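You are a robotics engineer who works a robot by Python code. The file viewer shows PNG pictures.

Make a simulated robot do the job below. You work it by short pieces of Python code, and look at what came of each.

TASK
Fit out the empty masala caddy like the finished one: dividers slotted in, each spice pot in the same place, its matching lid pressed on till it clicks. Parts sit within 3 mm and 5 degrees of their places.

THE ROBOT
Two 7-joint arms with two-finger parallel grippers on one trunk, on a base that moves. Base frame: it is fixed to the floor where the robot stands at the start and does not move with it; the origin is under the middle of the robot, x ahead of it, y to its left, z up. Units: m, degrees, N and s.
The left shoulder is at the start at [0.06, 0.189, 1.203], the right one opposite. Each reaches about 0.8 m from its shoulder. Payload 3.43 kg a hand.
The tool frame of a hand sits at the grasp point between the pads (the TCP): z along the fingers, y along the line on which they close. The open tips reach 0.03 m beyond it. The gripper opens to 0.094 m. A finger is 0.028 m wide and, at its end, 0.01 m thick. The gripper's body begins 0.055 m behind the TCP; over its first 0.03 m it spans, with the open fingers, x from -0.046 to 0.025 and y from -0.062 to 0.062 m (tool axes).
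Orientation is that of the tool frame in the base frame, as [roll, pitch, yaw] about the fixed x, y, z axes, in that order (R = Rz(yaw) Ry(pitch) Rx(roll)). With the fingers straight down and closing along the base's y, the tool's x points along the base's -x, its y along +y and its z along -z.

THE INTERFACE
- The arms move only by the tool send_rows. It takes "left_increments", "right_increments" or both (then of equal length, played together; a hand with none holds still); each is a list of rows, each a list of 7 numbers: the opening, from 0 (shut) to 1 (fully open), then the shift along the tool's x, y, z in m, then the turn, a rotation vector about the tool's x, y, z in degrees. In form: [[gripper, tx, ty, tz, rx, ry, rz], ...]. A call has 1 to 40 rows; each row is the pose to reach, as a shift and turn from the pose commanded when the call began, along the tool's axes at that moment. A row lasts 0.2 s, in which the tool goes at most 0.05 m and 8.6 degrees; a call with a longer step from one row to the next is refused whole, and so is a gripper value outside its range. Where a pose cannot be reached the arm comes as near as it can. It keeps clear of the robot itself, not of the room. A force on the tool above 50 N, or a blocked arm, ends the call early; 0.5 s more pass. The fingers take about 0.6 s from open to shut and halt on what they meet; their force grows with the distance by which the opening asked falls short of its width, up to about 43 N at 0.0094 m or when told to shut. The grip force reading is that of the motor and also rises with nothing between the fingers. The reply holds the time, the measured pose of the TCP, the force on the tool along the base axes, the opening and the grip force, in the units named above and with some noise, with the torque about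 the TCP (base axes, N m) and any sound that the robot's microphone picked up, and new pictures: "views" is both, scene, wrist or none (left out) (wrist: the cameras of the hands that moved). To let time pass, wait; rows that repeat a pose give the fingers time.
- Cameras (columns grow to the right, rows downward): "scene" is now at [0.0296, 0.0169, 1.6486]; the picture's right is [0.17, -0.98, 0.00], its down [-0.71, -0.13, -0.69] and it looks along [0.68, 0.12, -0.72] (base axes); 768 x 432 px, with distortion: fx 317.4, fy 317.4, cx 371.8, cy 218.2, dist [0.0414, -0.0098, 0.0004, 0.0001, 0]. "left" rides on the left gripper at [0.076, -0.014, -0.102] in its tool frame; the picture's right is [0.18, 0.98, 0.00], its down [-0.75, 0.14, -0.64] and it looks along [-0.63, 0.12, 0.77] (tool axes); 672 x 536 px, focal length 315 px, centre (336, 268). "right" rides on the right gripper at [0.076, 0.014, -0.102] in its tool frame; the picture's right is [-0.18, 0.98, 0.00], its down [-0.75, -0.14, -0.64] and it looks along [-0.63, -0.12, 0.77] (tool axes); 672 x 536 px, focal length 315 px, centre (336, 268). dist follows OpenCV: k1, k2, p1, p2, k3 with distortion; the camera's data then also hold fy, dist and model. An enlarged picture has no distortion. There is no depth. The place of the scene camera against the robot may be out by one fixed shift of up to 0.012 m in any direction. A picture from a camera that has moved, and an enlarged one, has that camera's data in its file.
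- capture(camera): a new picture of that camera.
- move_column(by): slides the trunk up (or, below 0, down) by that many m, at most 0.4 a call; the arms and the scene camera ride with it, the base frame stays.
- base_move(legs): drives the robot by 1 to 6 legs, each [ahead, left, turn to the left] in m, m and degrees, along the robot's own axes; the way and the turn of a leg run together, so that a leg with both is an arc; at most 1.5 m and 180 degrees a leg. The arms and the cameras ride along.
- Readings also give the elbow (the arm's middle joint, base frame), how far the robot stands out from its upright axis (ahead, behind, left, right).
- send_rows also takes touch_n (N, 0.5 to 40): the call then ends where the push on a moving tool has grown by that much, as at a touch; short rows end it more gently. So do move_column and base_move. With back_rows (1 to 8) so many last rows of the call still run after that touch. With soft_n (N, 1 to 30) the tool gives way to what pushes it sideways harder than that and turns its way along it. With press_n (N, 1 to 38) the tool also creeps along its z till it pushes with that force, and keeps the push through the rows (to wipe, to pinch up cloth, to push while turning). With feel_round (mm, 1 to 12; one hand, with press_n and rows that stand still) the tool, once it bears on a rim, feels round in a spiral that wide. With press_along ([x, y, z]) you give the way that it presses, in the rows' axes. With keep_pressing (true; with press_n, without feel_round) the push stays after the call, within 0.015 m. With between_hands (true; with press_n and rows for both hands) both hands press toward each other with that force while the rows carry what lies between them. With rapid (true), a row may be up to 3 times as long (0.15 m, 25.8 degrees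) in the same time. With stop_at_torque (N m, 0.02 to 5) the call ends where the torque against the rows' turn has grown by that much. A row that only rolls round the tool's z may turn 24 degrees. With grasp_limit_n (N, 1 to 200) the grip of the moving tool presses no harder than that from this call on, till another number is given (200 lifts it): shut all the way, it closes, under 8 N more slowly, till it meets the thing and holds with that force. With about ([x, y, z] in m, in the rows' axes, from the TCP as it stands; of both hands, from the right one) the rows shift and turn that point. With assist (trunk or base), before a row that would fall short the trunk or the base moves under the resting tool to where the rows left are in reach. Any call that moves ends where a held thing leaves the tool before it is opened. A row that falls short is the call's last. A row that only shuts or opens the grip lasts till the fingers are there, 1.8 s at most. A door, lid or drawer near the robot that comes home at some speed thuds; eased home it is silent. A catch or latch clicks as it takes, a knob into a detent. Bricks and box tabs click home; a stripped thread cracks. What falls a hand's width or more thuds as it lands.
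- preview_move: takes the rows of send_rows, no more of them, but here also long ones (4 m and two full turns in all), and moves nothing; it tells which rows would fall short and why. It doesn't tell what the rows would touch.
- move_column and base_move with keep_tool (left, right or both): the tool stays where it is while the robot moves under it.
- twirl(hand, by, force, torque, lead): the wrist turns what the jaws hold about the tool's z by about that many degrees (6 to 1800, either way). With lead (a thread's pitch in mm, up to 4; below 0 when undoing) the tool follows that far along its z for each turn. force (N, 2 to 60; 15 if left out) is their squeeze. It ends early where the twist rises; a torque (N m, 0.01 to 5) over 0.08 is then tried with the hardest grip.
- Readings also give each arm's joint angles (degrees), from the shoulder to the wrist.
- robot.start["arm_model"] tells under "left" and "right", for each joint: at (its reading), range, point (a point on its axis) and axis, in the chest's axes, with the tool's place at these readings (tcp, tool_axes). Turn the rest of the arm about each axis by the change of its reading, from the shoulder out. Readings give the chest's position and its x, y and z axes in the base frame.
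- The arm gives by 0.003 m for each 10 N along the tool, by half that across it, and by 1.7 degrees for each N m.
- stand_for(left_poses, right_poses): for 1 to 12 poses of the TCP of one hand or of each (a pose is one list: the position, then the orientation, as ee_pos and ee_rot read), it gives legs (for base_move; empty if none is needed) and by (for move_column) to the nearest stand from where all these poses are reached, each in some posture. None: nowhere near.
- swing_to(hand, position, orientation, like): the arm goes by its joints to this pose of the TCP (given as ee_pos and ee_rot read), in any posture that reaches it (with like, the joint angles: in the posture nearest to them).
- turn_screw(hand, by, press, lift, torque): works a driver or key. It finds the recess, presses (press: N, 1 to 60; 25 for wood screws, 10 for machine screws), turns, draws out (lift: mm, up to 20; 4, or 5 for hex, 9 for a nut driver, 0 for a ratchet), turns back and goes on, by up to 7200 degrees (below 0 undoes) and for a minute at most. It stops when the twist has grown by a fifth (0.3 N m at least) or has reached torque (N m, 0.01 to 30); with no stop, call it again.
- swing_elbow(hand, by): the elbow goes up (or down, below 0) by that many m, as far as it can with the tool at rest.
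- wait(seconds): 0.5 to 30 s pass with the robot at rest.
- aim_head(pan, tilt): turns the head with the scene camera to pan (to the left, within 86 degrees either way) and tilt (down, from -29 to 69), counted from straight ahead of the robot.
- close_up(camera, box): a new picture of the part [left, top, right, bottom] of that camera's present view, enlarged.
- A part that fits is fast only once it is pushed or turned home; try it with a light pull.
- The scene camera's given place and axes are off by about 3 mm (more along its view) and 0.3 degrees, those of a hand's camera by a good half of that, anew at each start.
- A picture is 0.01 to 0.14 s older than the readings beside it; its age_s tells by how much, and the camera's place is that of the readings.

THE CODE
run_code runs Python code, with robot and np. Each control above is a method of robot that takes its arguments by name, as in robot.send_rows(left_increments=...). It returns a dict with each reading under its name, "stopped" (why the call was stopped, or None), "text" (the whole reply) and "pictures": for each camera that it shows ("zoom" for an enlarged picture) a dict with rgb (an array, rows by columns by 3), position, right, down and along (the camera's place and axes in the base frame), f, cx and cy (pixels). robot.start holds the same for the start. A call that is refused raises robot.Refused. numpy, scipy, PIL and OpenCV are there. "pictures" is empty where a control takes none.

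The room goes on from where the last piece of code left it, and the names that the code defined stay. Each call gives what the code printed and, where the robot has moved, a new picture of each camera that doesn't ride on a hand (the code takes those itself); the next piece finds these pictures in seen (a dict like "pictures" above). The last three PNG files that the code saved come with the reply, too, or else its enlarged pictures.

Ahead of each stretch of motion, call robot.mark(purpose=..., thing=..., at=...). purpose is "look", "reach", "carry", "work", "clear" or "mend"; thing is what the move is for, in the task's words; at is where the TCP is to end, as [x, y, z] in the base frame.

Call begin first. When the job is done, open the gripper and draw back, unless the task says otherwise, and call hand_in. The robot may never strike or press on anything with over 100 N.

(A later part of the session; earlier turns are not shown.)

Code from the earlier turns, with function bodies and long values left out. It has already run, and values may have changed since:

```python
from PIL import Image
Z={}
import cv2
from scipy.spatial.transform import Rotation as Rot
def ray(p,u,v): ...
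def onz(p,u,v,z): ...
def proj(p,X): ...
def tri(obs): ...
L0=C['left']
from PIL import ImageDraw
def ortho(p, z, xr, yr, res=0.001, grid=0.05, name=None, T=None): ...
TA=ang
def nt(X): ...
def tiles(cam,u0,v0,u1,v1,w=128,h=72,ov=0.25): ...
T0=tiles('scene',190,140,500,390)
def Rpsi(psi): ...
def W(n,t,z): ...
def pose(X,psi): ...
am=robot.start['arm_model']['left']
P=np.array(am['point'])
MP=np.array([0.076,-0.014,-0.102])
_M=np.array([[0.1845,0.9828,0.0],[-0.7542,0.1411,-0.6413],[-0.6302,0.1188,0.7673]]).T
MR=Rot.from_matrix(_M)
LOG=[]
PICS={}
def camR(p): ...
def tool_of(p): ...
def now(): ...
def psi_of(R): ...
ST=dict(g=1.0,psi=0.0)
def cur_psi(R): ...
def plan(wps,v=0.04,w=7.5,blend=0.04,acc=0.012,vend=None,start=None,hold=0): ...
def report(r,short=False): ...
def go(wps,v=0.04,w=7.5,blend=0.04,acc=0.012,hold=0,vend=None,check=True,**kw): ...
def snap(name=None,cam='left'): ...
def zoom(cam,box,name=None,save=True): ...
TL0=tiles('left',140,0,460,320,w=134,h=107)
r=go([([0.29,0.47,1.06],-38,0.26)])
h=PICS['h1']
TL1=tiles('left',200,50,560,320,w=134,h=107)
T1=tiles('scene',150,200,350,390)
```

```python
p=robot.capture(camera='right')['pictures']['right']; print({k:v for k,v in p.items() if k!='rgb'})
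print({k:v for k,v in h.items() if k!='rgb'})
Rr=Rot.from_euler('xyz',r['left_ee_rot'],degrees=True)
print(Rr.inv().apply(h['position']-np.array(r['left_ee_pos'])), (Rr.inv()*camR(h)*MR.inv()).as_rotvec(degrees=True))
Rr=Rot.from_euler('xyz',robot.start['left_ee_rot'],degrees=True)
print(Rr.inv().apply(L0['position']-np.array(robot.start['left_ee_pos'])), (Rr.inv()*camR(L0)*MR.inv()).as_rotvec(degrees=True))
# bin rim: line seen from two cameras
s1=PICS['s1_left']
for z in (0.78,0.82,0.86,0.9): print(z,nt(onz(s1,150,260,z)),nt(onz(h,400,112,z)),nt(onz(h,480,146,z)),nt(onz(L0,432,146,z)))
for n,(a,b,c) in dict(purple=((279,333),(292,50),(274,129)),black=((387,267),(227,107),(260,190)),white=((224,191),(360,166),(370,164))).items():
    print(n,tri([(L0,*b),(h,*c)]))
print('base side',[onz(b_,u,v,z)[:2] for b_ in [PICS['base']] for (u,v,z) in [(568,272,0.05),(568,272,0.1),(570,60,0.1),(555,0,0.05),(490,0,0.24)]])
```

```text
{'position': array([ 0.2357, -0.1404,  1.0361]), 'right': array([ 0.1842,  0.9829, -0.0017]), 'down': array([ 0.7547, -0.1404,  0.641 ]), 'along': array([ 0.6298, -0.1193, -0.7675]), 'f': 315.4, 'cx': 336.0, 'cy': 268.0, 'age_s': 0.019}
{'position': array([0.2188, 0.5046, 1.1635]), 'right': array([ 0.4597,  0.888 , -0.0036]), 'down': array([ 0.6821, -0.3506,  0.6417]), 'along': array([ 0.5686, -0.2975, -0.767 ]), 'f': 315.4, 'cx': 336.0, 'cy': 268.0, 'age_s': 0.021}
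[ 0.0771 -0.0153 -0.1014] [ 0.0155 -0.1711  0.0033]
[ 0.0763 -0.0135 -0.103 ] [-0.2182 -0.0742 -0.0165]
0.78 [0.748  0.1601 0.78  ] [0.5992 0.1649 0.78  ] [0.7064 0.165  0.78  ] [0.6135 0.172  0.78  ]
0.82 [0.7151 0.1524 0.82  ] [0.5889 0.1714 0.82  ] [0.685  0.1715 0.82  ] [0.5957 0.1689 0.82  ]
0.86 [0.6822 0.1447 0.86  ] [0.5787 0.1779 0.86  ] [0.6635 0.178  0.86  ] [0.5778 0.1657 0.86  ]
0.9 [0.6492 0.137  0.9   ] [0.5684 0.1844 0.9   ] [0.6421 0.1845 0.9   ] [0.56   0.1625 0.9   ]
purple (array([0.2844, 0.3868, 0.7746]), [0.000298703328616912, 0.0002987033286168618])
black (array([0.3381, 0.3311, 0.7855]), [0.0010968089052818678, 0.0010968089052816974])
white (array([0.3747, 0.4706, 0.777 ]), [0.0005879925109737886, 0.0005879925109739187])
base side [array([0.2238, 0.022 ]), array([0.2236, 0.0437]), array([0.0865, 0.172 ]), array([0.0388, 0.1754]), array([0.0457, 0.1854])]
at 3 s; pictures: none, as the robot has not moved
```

```python
def leg_to(xy,hd,cur):
    d=np.array(xy[:2])-np.array(cur[:2]); th=np.radians(hd-cur[2]); a=np.radians(cur[2])+th/2
    v=np.array([[np.cos(a),np.sin(a)],[-np.sin(a),np.cos(a)]])@d/np.sinc(th/2/np.pi)
    return [float(v[0]),float(v[1]),float(hd-cur[2])]
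lg=leg_to(W(0.125,-0.195,0),-12,r['robot x, y, heading']);print(lg)
robot.mark(purpose='reach',thing='long divider',at=[0.602,0.338,1.06])
r=robot.base_move(legs=[lg]); report(r); print(r['text'])
print(nt([*r['robot x, y, heading'][:2],0]))
snap('h2');
```

```text
[0.2310735006909176, -0.0383286993969569, -11.9]
t=9.1 stop=stopped in leg 1: the robot was blocked (the scanner: something stands in the base's way); the commanded pose is now the measured one tcp=[0.58   0.3451 1.062 ] nt=[ 0.6616 -0.1335  1.062 ] psi=-49.82 tilt=[-0.12 -0.  ] F=[0.2, 0.3, -0.4] T=[0.02, 0.01, 0.03] open=0.0246 gf=0.0 ['stops so far: 1', "stopped in leg 1: the robot was blocked (the scanner: something stands in the base's way); the commanded pose is now the measured one"]
   J [50.9, 16.7, 20.1, 105.9, 0.1, 37.3, -89.0] chest [0.2057, -0.0556, 1.2029]
time_s: 9.1
left_ee_pos: [0.5805, 0.345, 1.0615]
left_ee_rot: [-180.0, 0.0, 130.3]
left_wrist_force: [0.2, 0.3, -0.4]
left_wrist_torque: [0.02, 0.01, 0.03]
left_opening: 0.0246
left_grip_force: 0.0
left_joint angles: [50.9, 16.7, 20.1, 105.9, 0.1, 37.3, -89.0]
left_elbow: [0.4306, 0.2222, 1.4637]
right_ee_pos: [0.4796, -0.2729, 0.9341]
right_ee_rot: [-179.9, -0.2, 168.4]
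right_wrist_force: [0.4, 0.0, -0.6]
right_wrist_torque: [-0.03, -0.01, -0.02]
right_opening: 0.0939
right_grip_force: 0.1
right_joint angles: [-7.4, 22.1, 34.3, 121.7, -1.1, 1.9, 8.5]
right_elbow: [0.4335, -0.2715, 1.4125]
trunk travel left (down, up): [-0.775, 0.215]
robot x, y, heading: [0.2025, -0.0574, -11.5]
stands out: [0.363, 0.248, 0.526, 0.261]
chest position: [0.2057, -0.0556, 1.2029]
chest axes: [[0.9794, -0.2018, -0.001], [0.2018, 0.9794, -0.0009], [0.0012, 0.0007, 1.0]]
head pan, tilt: [10.0, 45.9]
stops so far: 1
stopped in leg 1: the robot was blocked (the scanner: something stands in the base's way); the commanded pose is now the measured one
[ 0.1116 -0.1785  0.    ]
at 9 s; pictures: scene, h2.png
```

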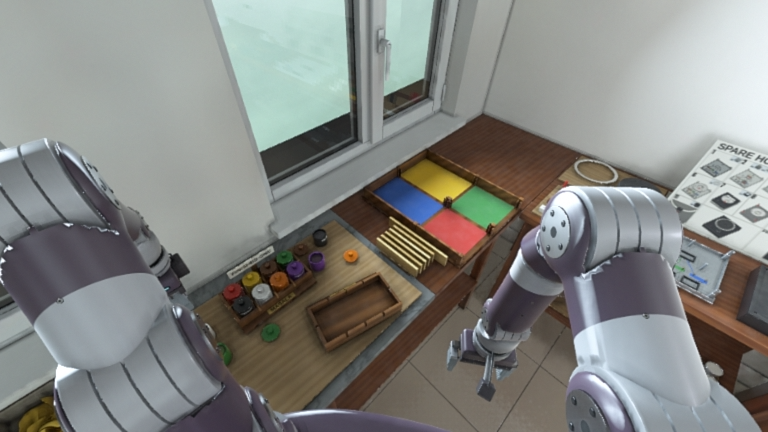

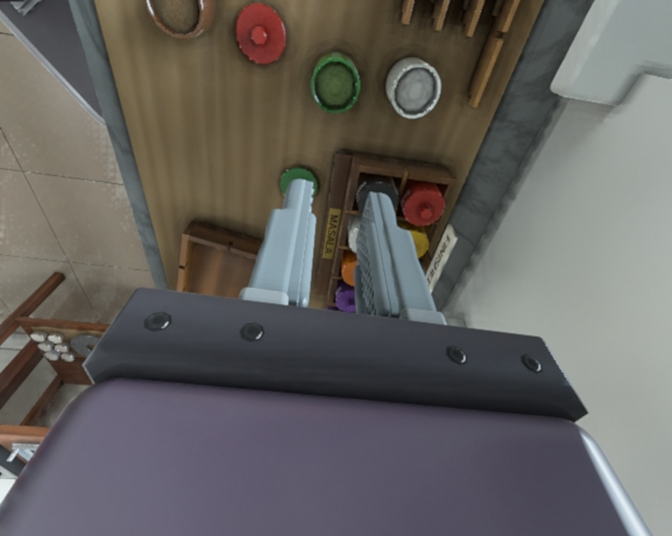

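```python
T2=tiles('scene',195,210,430,370)
TL2=tiles('left',140,0,540,310,w=134,h=107)
zoom('scene',[298,268,410,356],'s2_cad')
zoom('scene',[215,235,335,335],'s2_fin')
zoom('left',[310,140,470,290],'h2_fin');
```

```text
at 9 s; pictures: s2_cad.png, s2_fin.png, h2_fin.png
```

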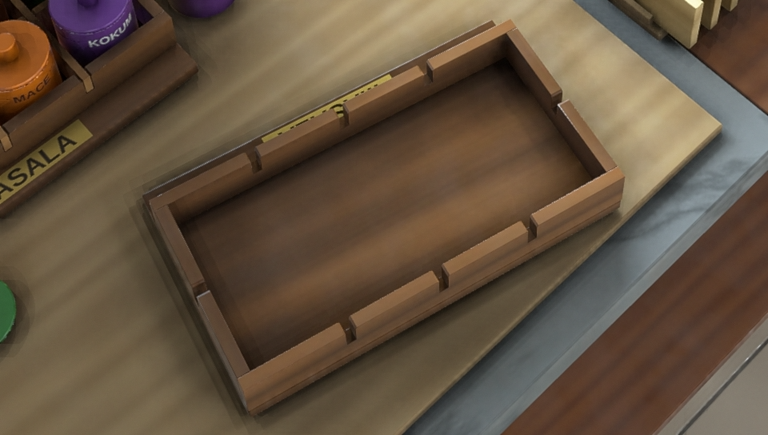

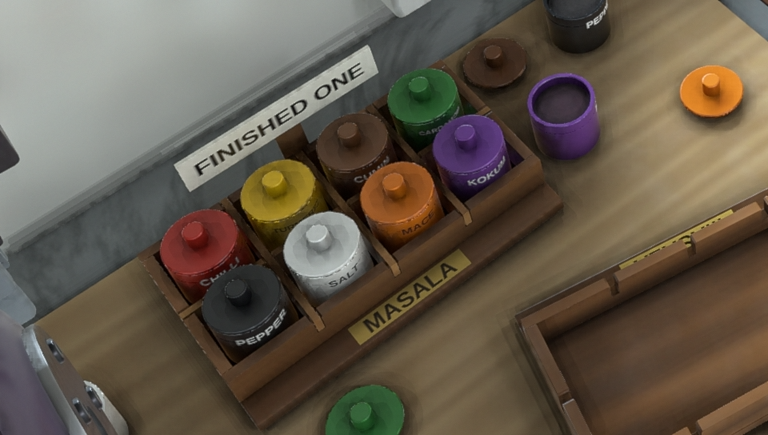

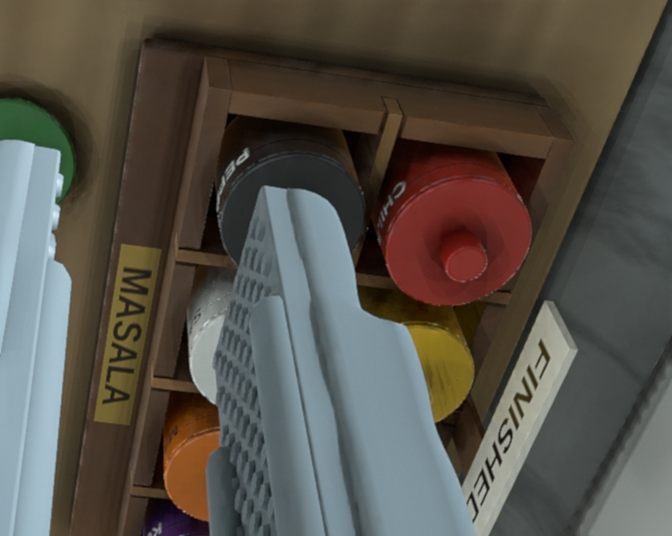

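```python
h2=PICS['h2']
Rr=Rot.from_euler('xyz',r['left_ee_rot'],degrees=True)
print(Rr.inv().apply(h2['position']-np.array(r['left_ee_pos'])), (Rr.inv()*camR(h2)*MR.inv()).as_rotvec(degrees=True))
def intool(p):
    q=dict(p); q['position']=MP.copy(); M=MR.as_matrix(); q['right'],q['down'],q['along']=M[:,0],M[:,1],M[:,2]; return q
def warp_plane(p,o,ex,ey,xr,yr,res):
    xs=np.arange(xr[0],xr[1],res);ys=np.arange(yr[0],yr[1],res)
    X,Y=np.meshgrid(xs,ys)
    P=np.array(o)+X.reshape(-1,1)*np.array(ex)+Y.reshape(-1,1)*np.array(ey)
    uv=proj(p,P).reshape(X.shape+(2,)).astype(np.float32)
    return cv2.remap(np.ascontiguousarray(p['rgb']),uv[...,0],uv[...,1],cv2.INTER_CUBIC)
def gridimg(im,xr,yr,res,step=0.01,fmt='{:.0f}',mul=1000):
    I=Image.fromarray(im);d=ImageDraw.Draw(I)
    gx=np.arange(np.ceil(xr[0]/step-1e-9)*step,xr[1],step);gy=np.arange(np.ceil(yr[0]/step-1e-9)*step,yr[1],step)
    for x in gx:
        u=(x-xr[0])/res; d.text((u-6,0),fmt.format(x*mul),fill=(255,255,0))
        for y in gy:
            v=(y-yr[0])/res; d.line([(u-2,v),(u+2,v)],fill=(0,255,255));d.line([(u,v-2),(u,v+2)],fill=(0,255,255))
    for y in gy: d.text((0,(y-yr[0])/res-5),fmt.format(y*mul),fill=(255,255,0))
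    return I
q=intool(L0)
xr=(-0.03,0.03);yr=(-0.05,0.045)
a=gridimg(warp_plane(q,[0,0.047,0],[1,0,0],[0,0,1],xr,yr,0.00015),xr,yr,0.00015)
b=gridimg(warp_plane(q,[0,-0.047,0],[1,0,0],[0,0,1],xr,yr,0.00015),xr,yr,0.00015)
Image.fromarray(np.hstack([np.array(a),np.array(b)])).save('fing.png')
zoom('left',[220,160,450,344],'fing2')
zoom('scene',[430,300,530,410],'fing3');
```

```text
[ 0.0765 -0.014  -0.1024] [ 0.0744 -0.0928  0.1166]
at 9 s; pictures: fing.png, fing2.png, fing3.png
```

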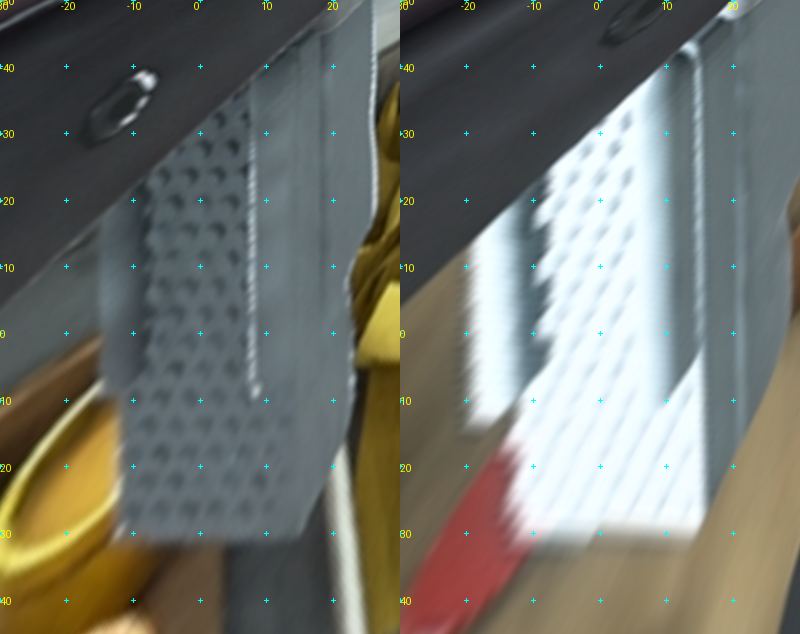

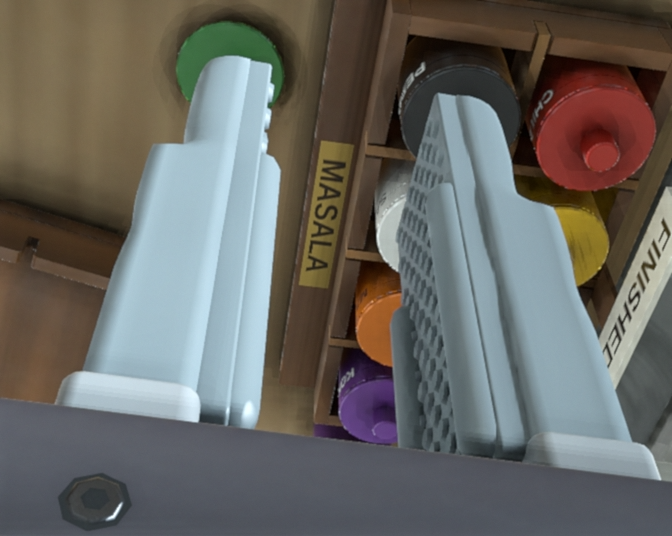

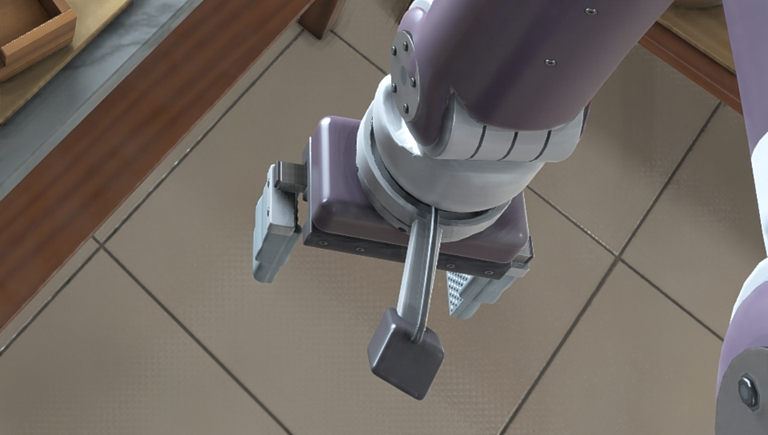

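```python
class View:
    def __init__(s,pics,kind): s.p=list(pics); s.kind=kind; s.dp=np.zeros(3); s.dR=Rot.identity()
    def cam(s,p):
        q=dict(p); q['position']=np.array(p['position'])+s.dp
        for k in('right','down','along'): q[k]=s.dR.apply(p[k])
        return q
    def sample(s,P):
        sh=P.shape[:-1];P=P.reshape(-1,3); out=np.zeros((len(P),3),np.float32); best=np.zeros(len(P))
        for p in s.p:
            q=s.cam(p); uv=proj(q,P); H,Wd=p['rgb'].shape[:2]
            m=np.minimum(np.minimum(uv[:,0],Wd-1-uv[:,0]),np.minimum(uv[:,1],H-1-uv[:,1]))
            sc=np.where((m>1)&((P-q['position'])@q['along']>0),p['f']+np.minimum(m,150)*0.5,0); k=sc>best
            if k.any():
                from scipy.ndimage import map_coordinates
                for c in range(3): out[k,c]=map_coordinates(p['rgb'][...,c].astype(np.float32),[uv[k,1]-PO,uv[k,0]-PO],order=1,mode='nearest')
                best[k]=sc[k]
        return out.reshape(sh+(3,))
    def top(s,z,c,yaw,ar,br,res,step=0.01,gain=1.0,grid=True):
        # picture: right = a (along yaw), up = b
        ea=np.array([np.cos(np.radians(yaw)),np.sin(np.radians(yaw)),0]);eb=np.array([-ea[1],ea[0],0])
        A,B=np.meshgrid(np.arange(ar[0],ar[1],res),np.arange(br[1],br[0],-res))
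        P=np.array([c[0],c[1],z])+A[...,None]*ea+B[...,None]*eb
        im=np.clip(s.sample(P)*gain,0,255).astype(np.uint8)
        if not grid: return im
        return np.array(gridimg(im,ar,(-br[1],-br[0]),res,step))
PO=0.0
V={'s0':View(T0,'scene'),'s1':View(T1,'scene'),'s2':View(T2,'scene'),'h0':View(TL0+[L0],'left'),'h1':View(TL1+[h],'left'),'h2':View(TL2+[h2],'left')}
c=W(0.79,0,0)
ims=[V[k].top(0.78,c,TA-90,(-0.15,0.15),(-0.08,0.06),0.0004,gain=1.3) for k in('s1','h0','h1','h2')]
Image.fromarray(np.vstack([np.hstack(ims[:2]),np.hstack(ims[2:])])).save('rack.png')
print([ (p['cx'],p['cy'],p['f'],p['rgb'].shape) for p in TL2[:2]+T2[:2]])
```

```text
[(982.2, 1342.5, 1580.0, (536, 672, 3)), (541.4, 1342.5, 1580.0, (536, 672, 3)), (1061.0, 49.4, 1924.1, (435, 768, 3)), (742.8, 49.9, 1915.8, (435, 768, 3))]
at 9 s; pictures: rack.png
```

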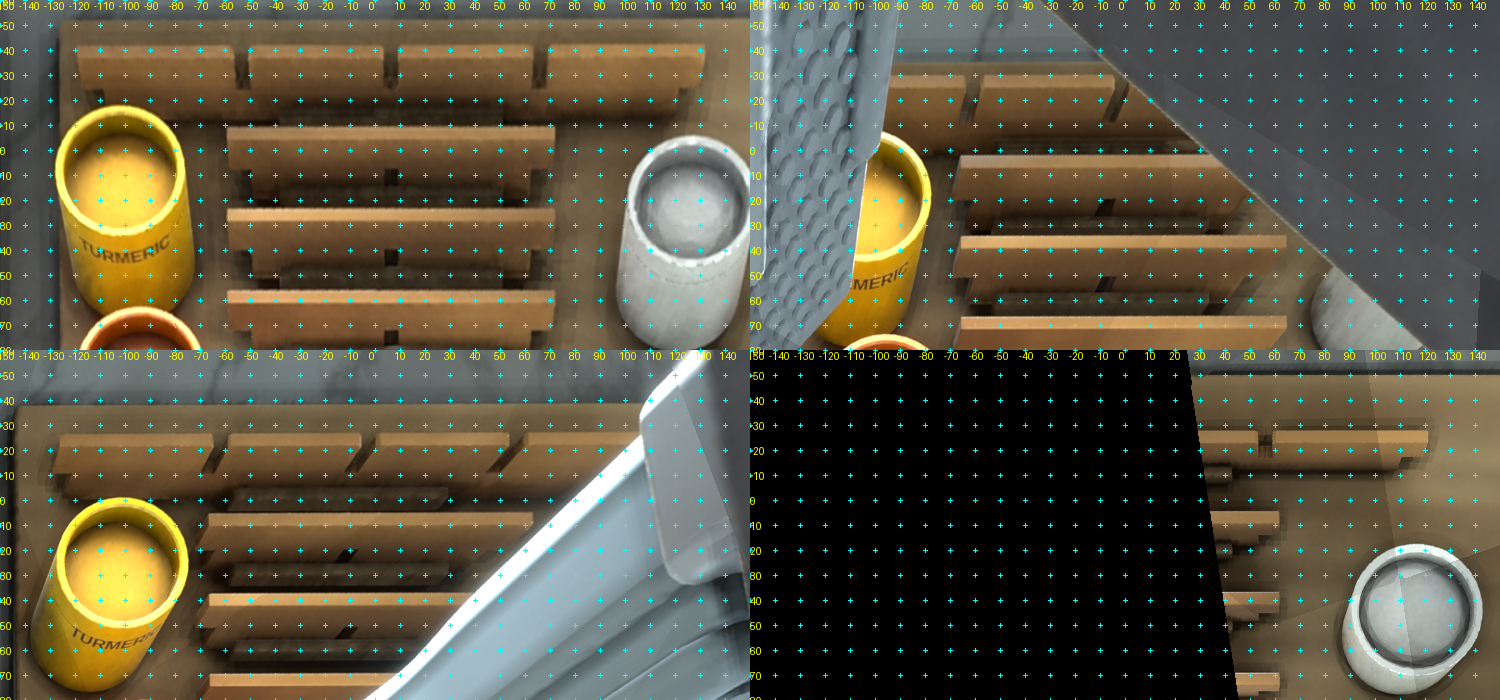

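```python
def pv(wps):
    rows,_=plan(wps); 
    rows=rows if len(rows)<=40 else [rows[i] for i in np.linspace(0,len(rows)-1,40).astype(int)]
    return robot.preview_move(left_increments=rows)['text']
print(pv([(W(0.815,0.003,0.86),TA-90,0.22),(W(0.82,0.003,0.79),TA-90,0.22)]))
print(pv([(W(0.75,-0.2,0.88),TA-90,0.22),(W(0.52,-0.59,0.87),TA-100,0.22),(W(0.53,-0.59,0.79),TA-100,0.22)]))
robot.mark(purpose='reach',thing='long divider',at=W(0.815,0.003,0.794).tolist())
r=go([(W(0.80,-0.01,0.92),TA-90,0.22),(W(0.815,0.003,0.85),TA-90,0.22)])
def look(name,box=(100,0,570,330),w=168,h=134):
    p=snap(name); V[name]=View(tiles('left',*box,w=w,h=h)+[p],'left'); V[name].r=r; return V[name]
look('h3');
```

```text
every row is in reach
every row is in reach
t=12.0 stop=None tcp=[0.6017 0.5493 0.8491] nt=[0.8147 0.0034 0.8491] psi=-48.00 tilt=[ 0.1  -0.06] F=[-0.3, -0.8, 0.2] T=[-0.02, 0.01, 0.01] open=0.0212 gf=0.0 ["left joints allow a turn about the tool's z of: [70.0, -270.0]", 'stops so far: 1']
   J [66.8, 73.9, 10.5, 52.2, 0.0, 43.1, -103.1] chest [0.2052, -0.0536, 1.2039]
at 12 s; pictures: scene, h3.png
```

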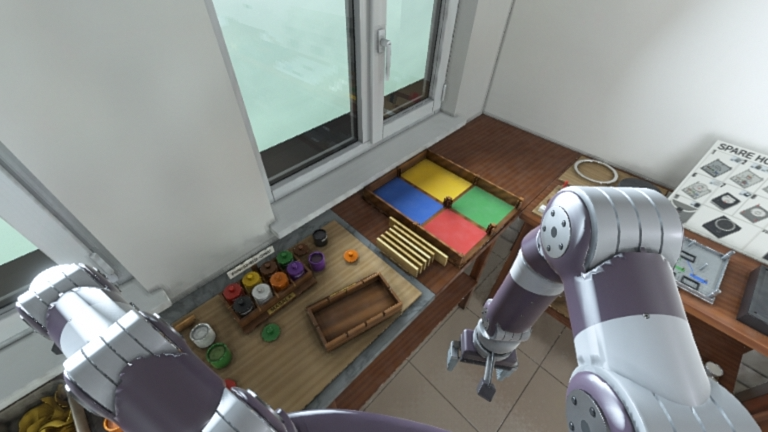

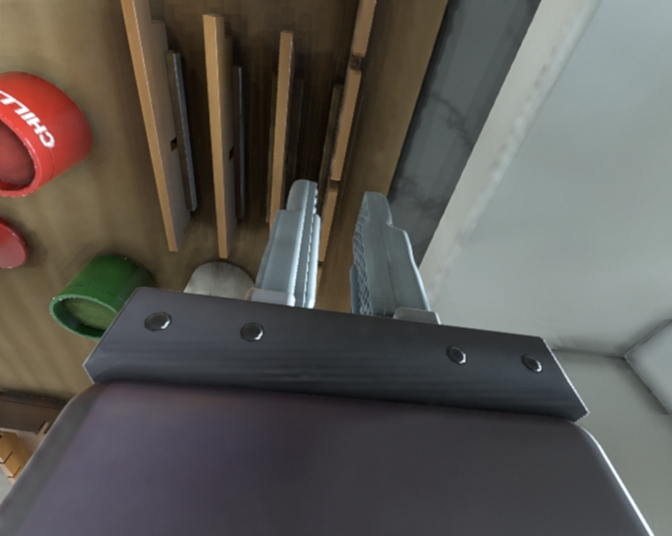

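```python
V['h3'].p+=tiles('left',0,40,270,345,w=168,h=134)
V['s3']=View(tiles('scene',170,215,430,400),'scene')
c=W(0.79,0,0)
Image.fromarray(V['h3'].top(0.78,c,TA-90,(-0.09,0.13),(-0.10,0.05),0.0002,gain=1.5)).save('rack.png')
zoom('left',[250,100,450,260],'h3z')
print(r['left_ee_pos'],r['left_ee_rot'])
```

```text
[0.6028, 0.5484, 0.8472] [179.9, -0.1, 132.0]
at 12 s; pictures: rack.png, h3z.png
```

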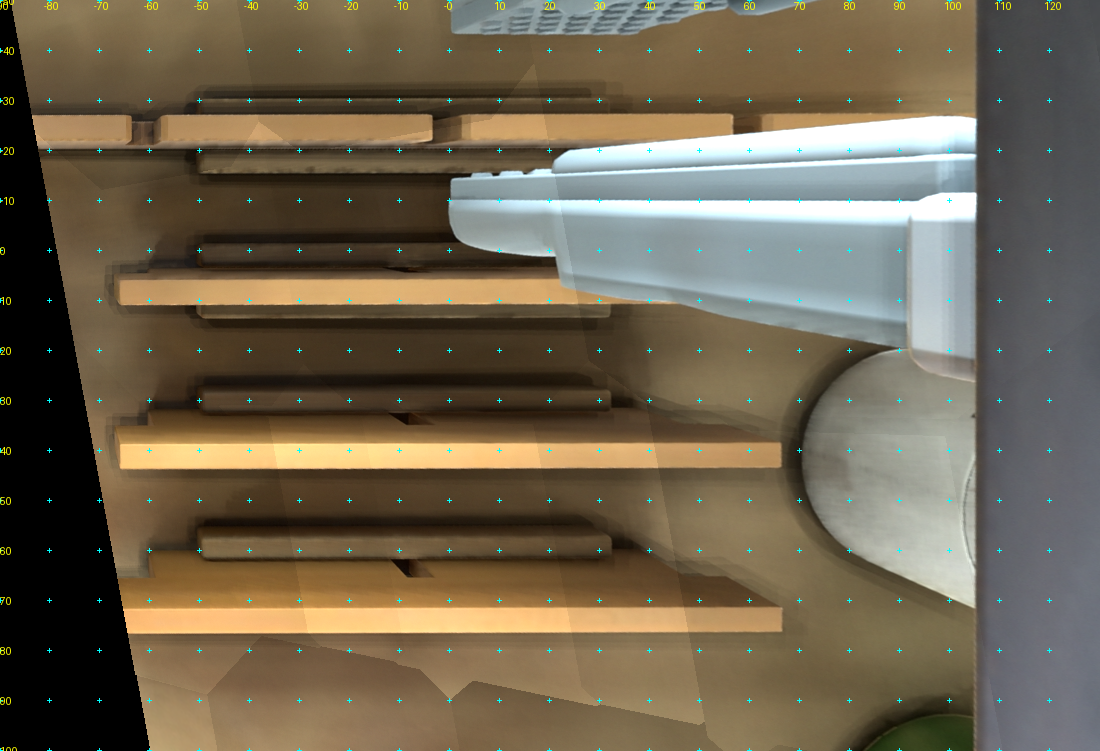

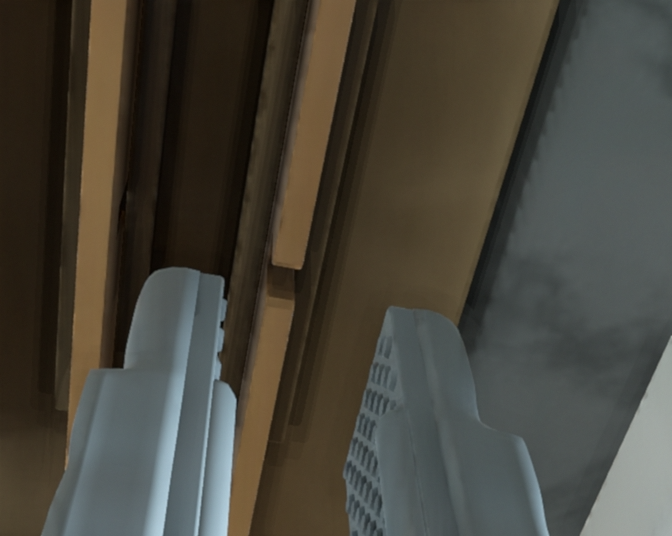

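```python
c=W(0.52,-0.48,0); CY=TA-90-13.5
ims=[V[k].top(0.79,c,CY,(-0.15,0.15),(-0.09,0.10),0.0004,gain=1.3) for k in('s0','s2','s3','h2')]
Image.fromarray(np.vstack([np.hstack(ims[:2]),np.hstack(ims[2:])])).save('cad.png')
c=W(0.66,-0.1,0)
ims=[V[k].top(0.795,c,TA-90,(-0.14,0.2),(-0.17,0.14),0.0006,step=0.02,gain=1.2) for k in('s1','s3','h3','h2')]
Image.fromarray(np.vstack([np.hstack(ims[:2]),np.hstack(ims[2:])])).save('pots.png')
```

```text
at 12 s; pictures: cad.png, pots.png
```

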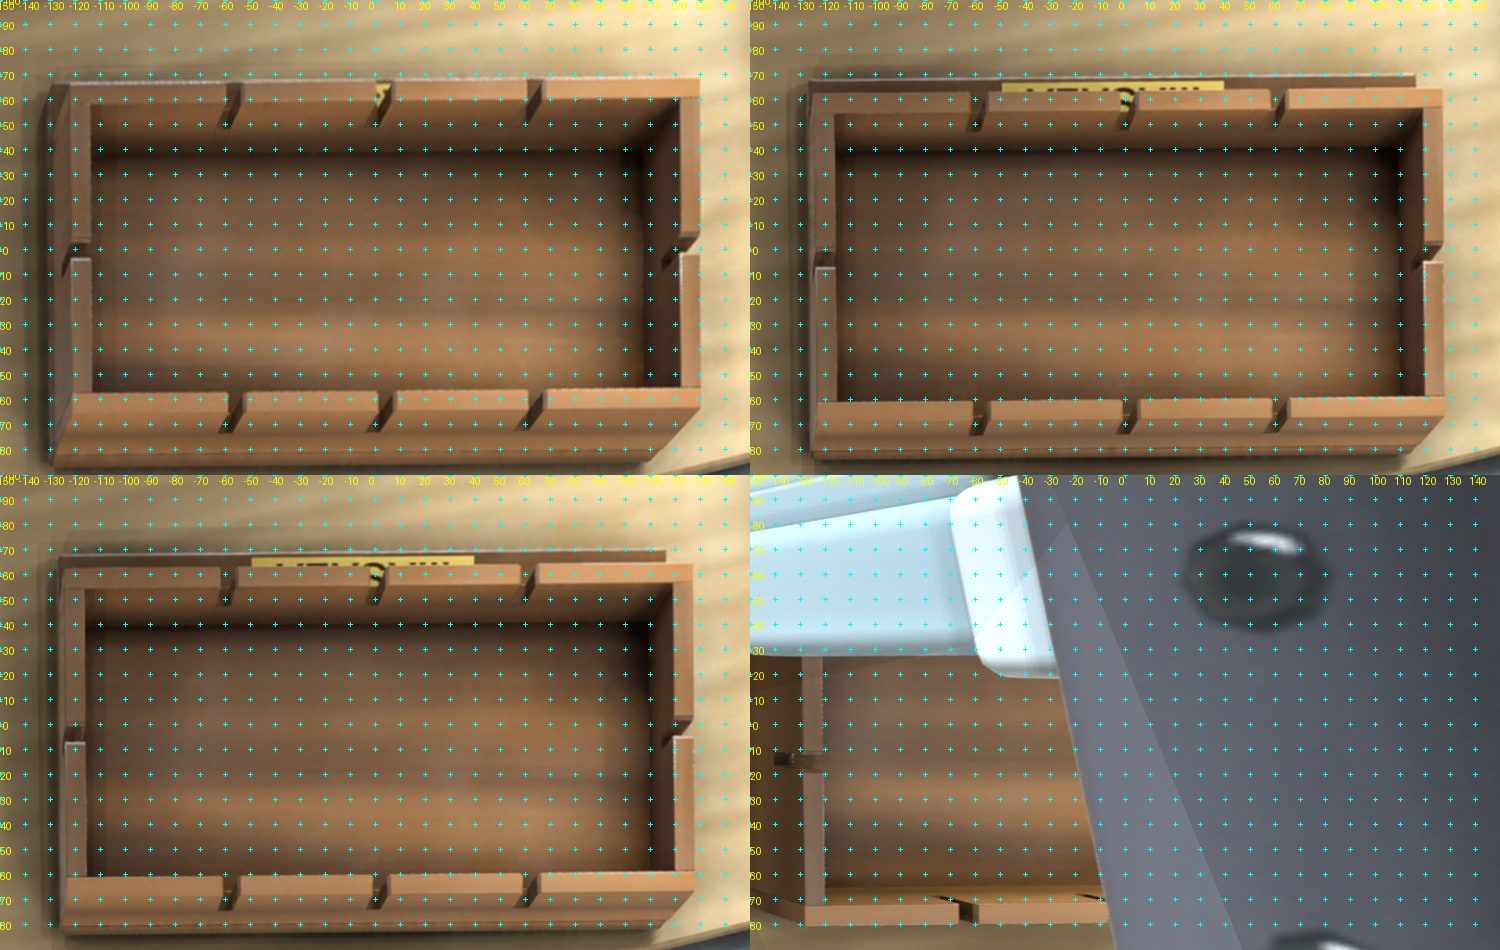

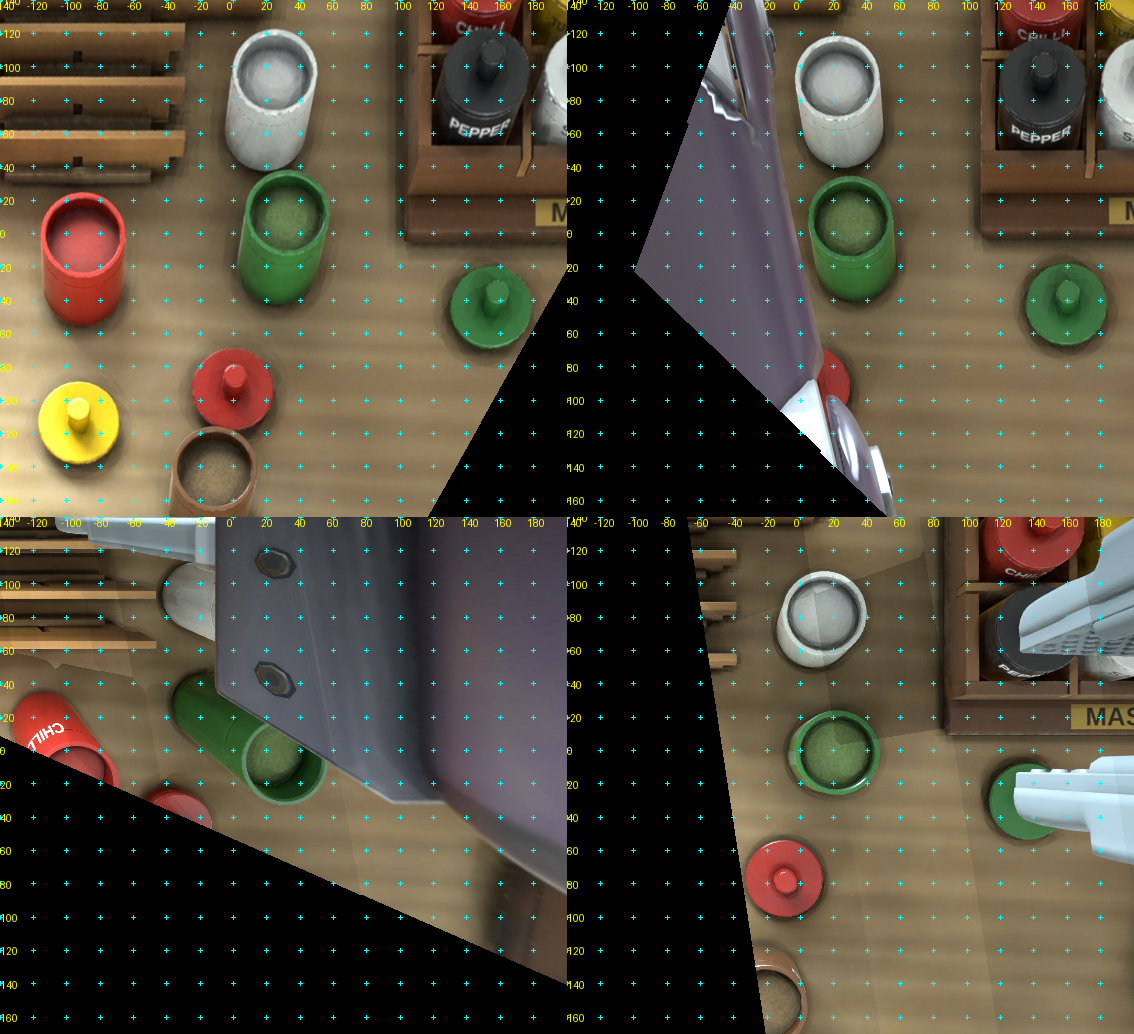

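```python
def send(rows,**kw):
    r=robot.send_rows(left_increments=[[float(x) for x in q] for q in rows],**kw); report(r); return r
def grab(wps,g=0.0,n=2,**kw):
    rows,end=plan(wps,**{k:kw.pop(k) for k in list(kw) if k in('v','w','blend','acc')})
    rows+=[rows[-1]]+[[g]+rows[-1][1:]]*n
    ST['psi']=end[3]
    r=send(rows,**kw); ST['g']=g; return r
robot.mark(purpose='reach',thing='long divider',at=W(0.814,0.002,0.797).tolist())
r=grab([(W(0.814,0.002,0.797),-47.8,0.22)],v=0.015,acc=0.006)
look('h4');
```

```text
t=14.1 stop=None tcp=[0.6018 0.5469 0.7982] nt=[0.8132 0.0015 0.7982] psi=-47.70 tilt=[-0.14  0.21] F=[-0.6, 0.0, -0.4] T=[0.0, -0.01, -0.01] open=0.0043 gf=43.2 ["left joints allow a turn about the tool's z of: [70.0, -270.0]", 'stops so far: 1']
   J [66.6, 83.9, 8.6, 44.6, -0.1, 43.2, -102.5] chest [0.2053, -0.0535, 1.2039]
at 14 s; pictures: scene, h4.png
```

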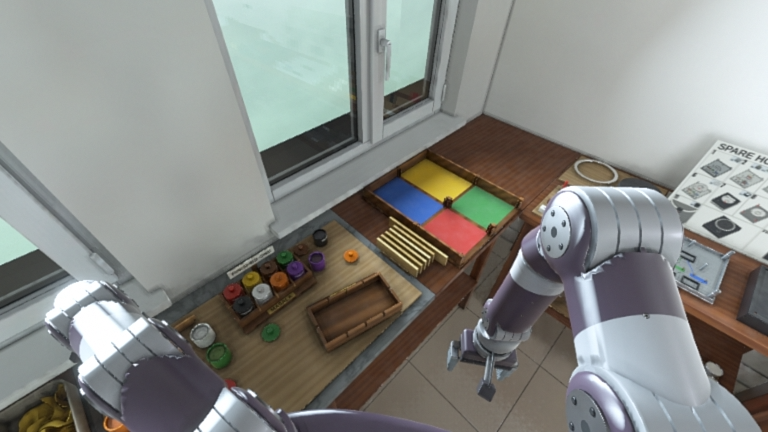

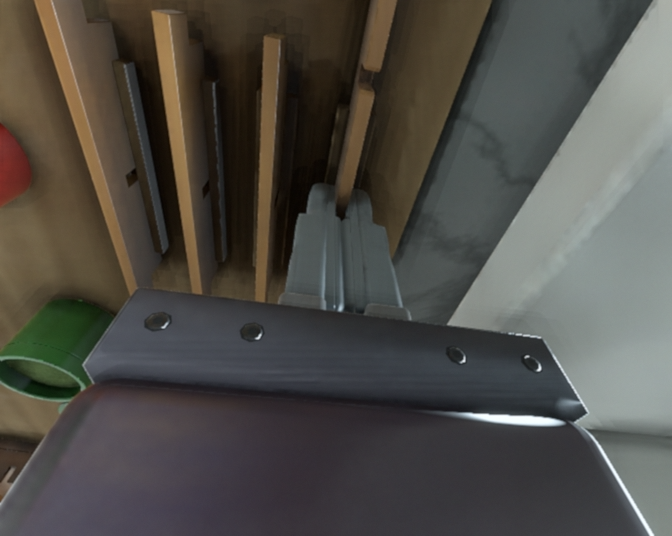

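```python
V['h4'].p+=tiles('left',0,0,270,345,w=168,h=134)
print(r['left_ee_pos'],r['left_ee_rot'])
def prof(view,P0,d,rng,res=0.00005,along=None,half=0.0,n=1):
    """colour profile through P0 along d, averaged over +-half along 'along', from one tile"""
    s=np.arange(-rng,rng+1e-9,res)
    off=np.zeros((1,3)) if half==0 else np.linspace(-half,half,n)[:,None]*np.array(along)
    P=np.array(P0)+s[None,:,None]*np.array(d)+off[:,None,:]
    best=None;bs=0
    ends=P[[0,0,-1,-1],[0,-1,0,-1]]
    for p in view.p:
        q=view.cam(p); uv=proj(q,ends);H,Wd=p['rgb'].shape[:2]
        m=min(uv[:,0].min(),Wd-1-uv[:,0].max(),uv[:,1].min(),H-1-uv[:,1].max())
        if m>1 and p['f']+min(m,150)*.5>bs: bs=p['f']+min(m,150)*.5;best=q
    if best is None: return None,None
    uv=proj(best,P.reshape(-1,3)).astype(np.float32).reshape(P.shape[:2]+(2,))
    im=cv2.remap(np.ascontiguousarray(best['rgb']),uv[...,0]-PO,uv[...,1]-PO,cv2.INTER_LINEAR).astype(float).mean(0)
    return s,im
from scipy.ndimage import gaussian_filter1d
from scipy.signal import find_peaks
def edges(view,P0,d,rng,along=None,half=0.0,n=1,sig=0.00012,k=4,res=0.00005):
    s,im=prof(view,P0,d,rng,res,along,half,n)
    if s is None: return []
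    g=gaussian_filter1d(im,sig/res,axis=0,order=1)*(sig/res)*2.5; m=np.linalg.norm(g,axis=1)
    pk,_=find_peaks(m); pk=pk[np.argsort(-m[pk])[:k]]; out=[]
    for i in sorted(pk):
        a,b,c=m[i-1:i+2]; out.append((s[i]+res*0.5*(a-c)/(a-2*b+c+1e-12),m[i]*np.sign(g[i].sum())))
    return out
def fe(e,o=0): return ' '.join(f'{(x+o)*1000:.2f}({m:.0f})' for x,m in e)
en=W(1,0,0);et=W(0,1,0)
for k in('h3','h4'):
    for z in (0.7835,):
        for n0 in (0.814,0.782,0.75,0.718):
            print(k,z,n0,'n:',fe(edges(V[k],W(n0,0.04,z),en,0.005,et,0.003,9,k=3),n0),'| t:',fe(edges(V[k],W(n0,0.064,z),et,0.008,en,0.001,5,k=2),0.064),'|',fe(edges(V[k],W(n0,-0.062,z),et,0.008,en,0.001,5,k=2),-0.062))
    print(nt(V[k].p[0]['position']))
Image.fromarray(V['h4'].top(0.7835,W(0.79,0,0),TA-90,(-0.09,0.08),(-0.10,0.05),0.0002,gain=1.5)).save('rack.png')
```

```text
[0.6029, 0.5473, 0.7969] [-179.7, -0.1, 132.3]
h3 0.7835 0.814 n: 810.14(36) 810.80(37) 816.84(-101) | t: 58.33(-34) 64.08(70) | -61.64(-10) -59.39(-27)
h3 0.7835 0.782 n: 779.57(103) 784.53(-62) 786.11(-23) | t: 66.43(-48) 67.50(-16) | -58.80(1) -54.63(-2)
h3 0.7835 0.75 n: 747.42(118) 752.35(-62) 754.03(-12) | t:  | -67.25(-30) -63.22(55)
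h3 0.7835 0.718 n: 715.22(113) 719.68(9) 720.11(-53) | t:  | -67.26(-2) -63.35(39)
[0.8007 0.0793 0.9511]
h4 0.7835 0.814 n: 809.19(35) 815.80(-106) 818.46(-63) | t: 58.04(-36) 63.76(85) | -68.23(-1) -58.91(-1)
h4 0.7835 0.782 n: 777.48(78) 779.15(136) 784.08(-69) | t: 66.31(-48) 67.55(-24) | -68.47(-7) -67.38(14)
h4 0.7835 0.75 n: 747.09(171) 752.00(-71) 754.22(-10) | t:  | -61.95(-2) -58.10(-2)
h4 0.7835 0.718 n: 714.92(104) 719.37(8) 719.82(-42) | t:  | -54.89(6) -54.20(6)
[0.7994 0.0774 0.9003]
at 14 s; pictures: rack.png
```

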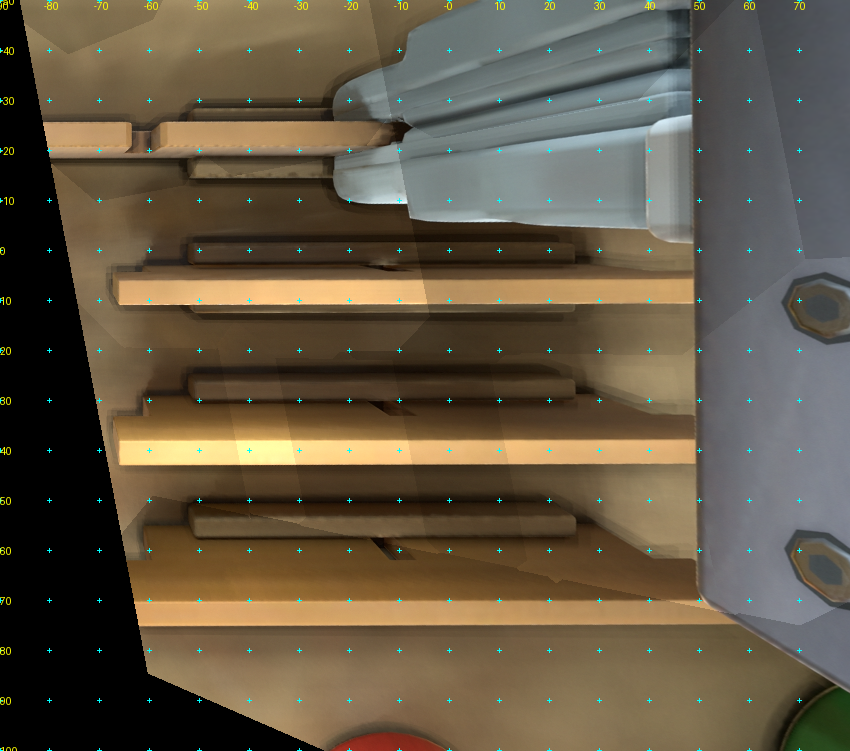

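```python
def frame(c,yaw):
    ea=np.array([np.cos(np.radians(yaw)),np.sin(np.radians(yaw)),0]);eb=np.array([-ea[1],ea[0],0])
    return lambda a,b,z: np.array([c[0],c[1],z])+a*ea+b*eb
F0=frame(W(0.52,-0.48,0),CY)
CC=F0(-0.005,-0.0144,0); CYAW=CY+0.5
CF=frame(CC,CYAW)
p0=now()[0]
tgt=CF(0.001,0,0.853)
robot.mark(purpose='carry',thing='long divider',at=tgt.tolist())
r=go([([p0[0],p0[1],0.895],None,0,0.025),(CF(0,0,0.895),CYAW,0),(tgt,CYAW,0,0.02)],blend=[0.05,0.03],hold=1)
look('h5',(0,0,670,345));
V['s5']=View(tiles('scene',290,260,420,360),'scene')
```

```text
t=19.3 stop=None tcp=[ 0.695  -0.0086  0.851 ] nt=[ 0.5095 -0.4728  0.851 ] psi=-60.78 tilt=[ 0.35 -0.18] F=[0.0, 0.2, -0.6] T=[0.01, 0.04, 0.05] open=0.0043 gf=43.2 ["left joints allow a turn about the tool's z of: [130.0, -210.0]", 'stops so far: 1']
   J [-6.2, 50.7, 28.4, 80.4, -1.1, 20.3, -41.8] chest [0.2069, -0.0573, 1.2023]
at 19 s; pictures: scene, h5.png
```

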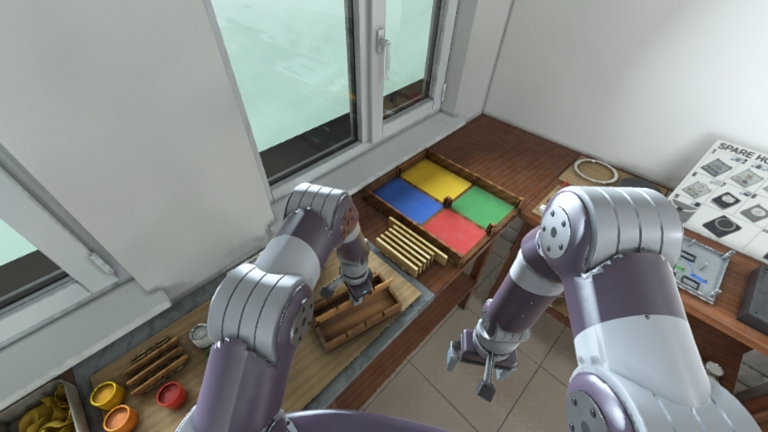

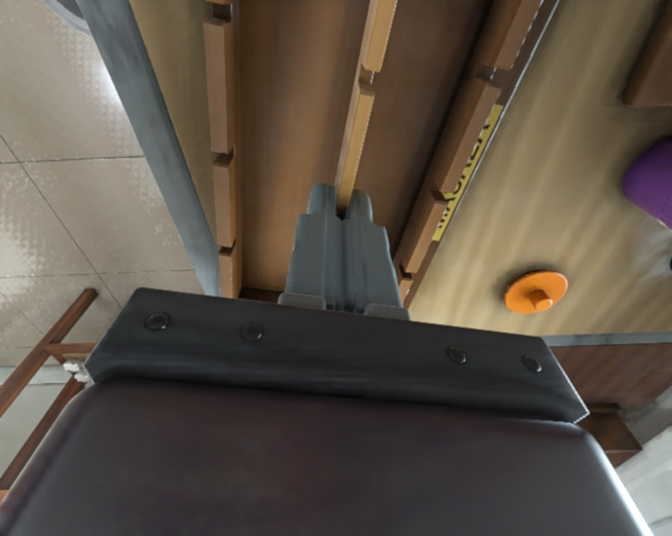

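```python
print(r['left_ee_pos'],r['left_ee_rot'],tgt)
Image.fromarray(V['h5'].top(0.79,CC,CYAW,(-0.09,0.13),(-0.08,0.09),0.0002,gain=1.5)).save('cad.png')
zoom('scene',[305,255,410,350],'s5z');
```

```text
[0.6969, -0.0089, 0.8523] [179.5, -0.2, 119.2] [ 0.6931 -0.0102  0.853 ]
at 19 s; pictures: cad.png, s5z.png
```

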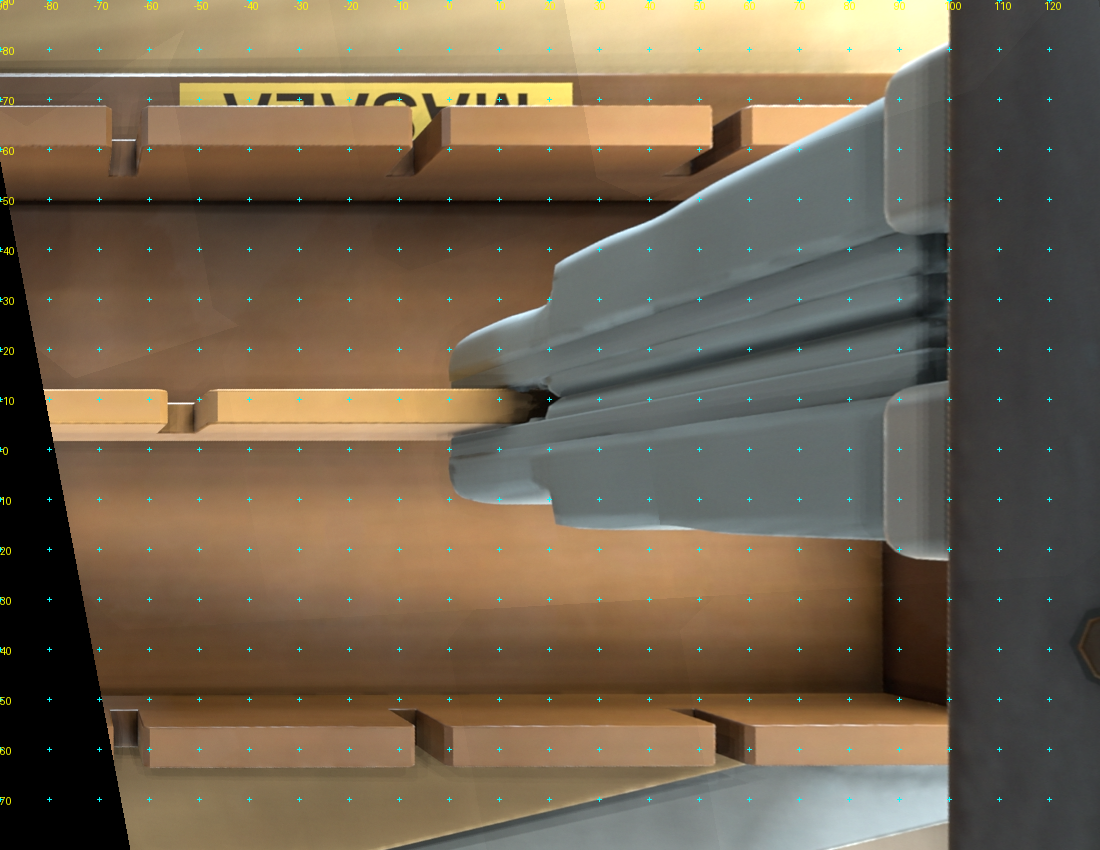

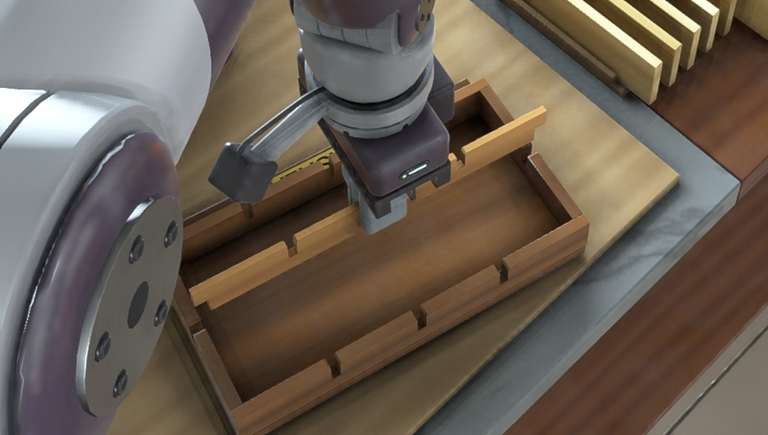

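```python
def edge1(view,P0,d,rng,along,half=0.002,n=7,sign=0,sig=0.00012,thr=8):
    e=edges(view,P0,d,rng,along,half,n,sig=sig,k=4)
    e=[x for x in e if (sign==0 or np.sign(x[1])==sign) and abs(x[1])>thr]
    return max(e,key=lambda x:abs(x[1])) if e else None
ZW=0.7943
def axes(yaw):
    ea=np.array([np.cos(np.radians(yaw)),np.sin(np.radians(yaw)),0]);return ea,np.array([-ea[1],ea[0],0])
CC=CF(-0.006,0.0024,0);CF=frame(CC,CYAW);ea,eb=axes(CYAW)
v=V['h5']
for a in (-0.068,-0.045,-0.03,-0.015,0.015,0.03,0.045,0.072,0.085):
    print(a,' | '.join(fe(edges(v,CF(a,b,ZW),eb,0.002,ea,0.003,9,k=2),b) for b in (0.0643,0.0563,-0.0563,-0.0643)))
for a in (-0.0586,0,0.0586):
    for b in (0.0603,-0.0603): print(a,b,fe(edges(v,CF(a,b,ZW),ea,0.007,eb,0.002,9,k=5),a))
def toolview(view): 
    return View([intool(p) for p in view.p],'tool')
for k in('h4','h5'):
    tv=toolview(V[k])
    for x in (0.07,0.05,0.04,0.03,0.02):
        print(k,x,fe(edges(tv,[x,0,0.0142],np.array([0,1.,0]),0.005,[1.,0,0],0.003,9,k=3)))
    print(fe(edges(tv,[0.0595,0,0.0142],np.array([1.,0,0]),0.007,[0,1.,0],0.001,9,k=5),0.0595))
```

```text
-0.068 64.15(53) 64.47(-87) | 54.55(-1) 56.74(22) |  | 
-0.045 64.18(68) 64.52(-41) | 55.19(-1) 56.79(27) | -56.78(10) -56.48(-36) | -66.11(-8) -64.54(31)
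-0.03 64.16(103) 64.53(-92) | 55.66(1) 56.74(28) | -56.75(23) -56.42(-58) | -66.15(-5) -64.51(32)
-0.015 64.21(31) 64.56(-26) | 55.48(1) 56.71(35) | -56.99(-5) -56.42(-26) | -66.17(-4) -64.46(28)
0.015 64.15(87) 64.55(-111) | 55.99(4) 56.78(36) | -56.60(34) -56.26(-53) | -64.34(14) -63.35(2)
0.03 64.13(19) 64.53(-54) | 55.42(3) 56.71(48) | -56.61(16) -56.23(-39) | -64.30(27) -63.40(1)
0.045 64.01(4) 64.48(-64) | 55.64(3) 56.71(56) | -56.61(6) -56.27(-25) | -66.12(-3) -64.26(40)
0.072 64.13(56) 64.58(-115) | 55.74(12) 56.87(15) | -56.46(40) -56.07(-61) | -65.06(-3) -64.05(22)
0.085 64.11(26) 64.58(-58) | 55.90(-1) 56.29(1) | -56.45(34) -56.05(-63) | -65.32(3) -63.99(-20)
-0.0586 0.0603 -63.05(-18) -61.91(-30) -56.42(-4) -56.12(7) -54.87(37)
-0.0586 -0.0603 
0 0.0603 -3.42(-33) -3.02(47) 0.18(-28) 2.29(42) 4.05(33)
0 -0.0603 -3.66(6) -2.91(-75) 0.15(5) 2.79(18) 4.53(43)
0.0586 0.0603 54.46(8) 55.02(-87) 59.04(6) 60.59(45) 62.79(48)
0.0586 -0.0603 55.09(8) 55.64(-79) 60.25(7) 61.26(25) 63.43(42)
h4 0.07 -4.54(71) -2.27(-19) 2.69(-94)
h4 0.05 -4.53(23) -4.00(31) 2.70(-117)
h4 0.04 -4.08(42) 2.70(-110) 4.78(16)
h4 0.03 -4.10(41) 2.71(-103) 4.78(17)
h4 0.02 -3.33(15) -2.74(14) 2.71(-62)
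55.23(-21) 56.65(-36) 58.43(-16) 62.36(83) 63.43(22)
h5 0.07 -4.64(95) -2.29(-38) 2.74(-130)
h5 0.05 -4.64(86) 2.45(49) 2.75(-136)
h5 0.04 -4.63(82) 2.44(66) 2.75(-149)
h5 0.03 -4.63(70) 2.44(55) 2.76(-123)
h5 0.02 -2.25(-44) 2.43(26) 2.76(-104)
55.24(-66) 58.25(-15) 58.82(24) 59.23(12) 62.36(63)
at 19 s; pictures: none, as the robot has not moved
```

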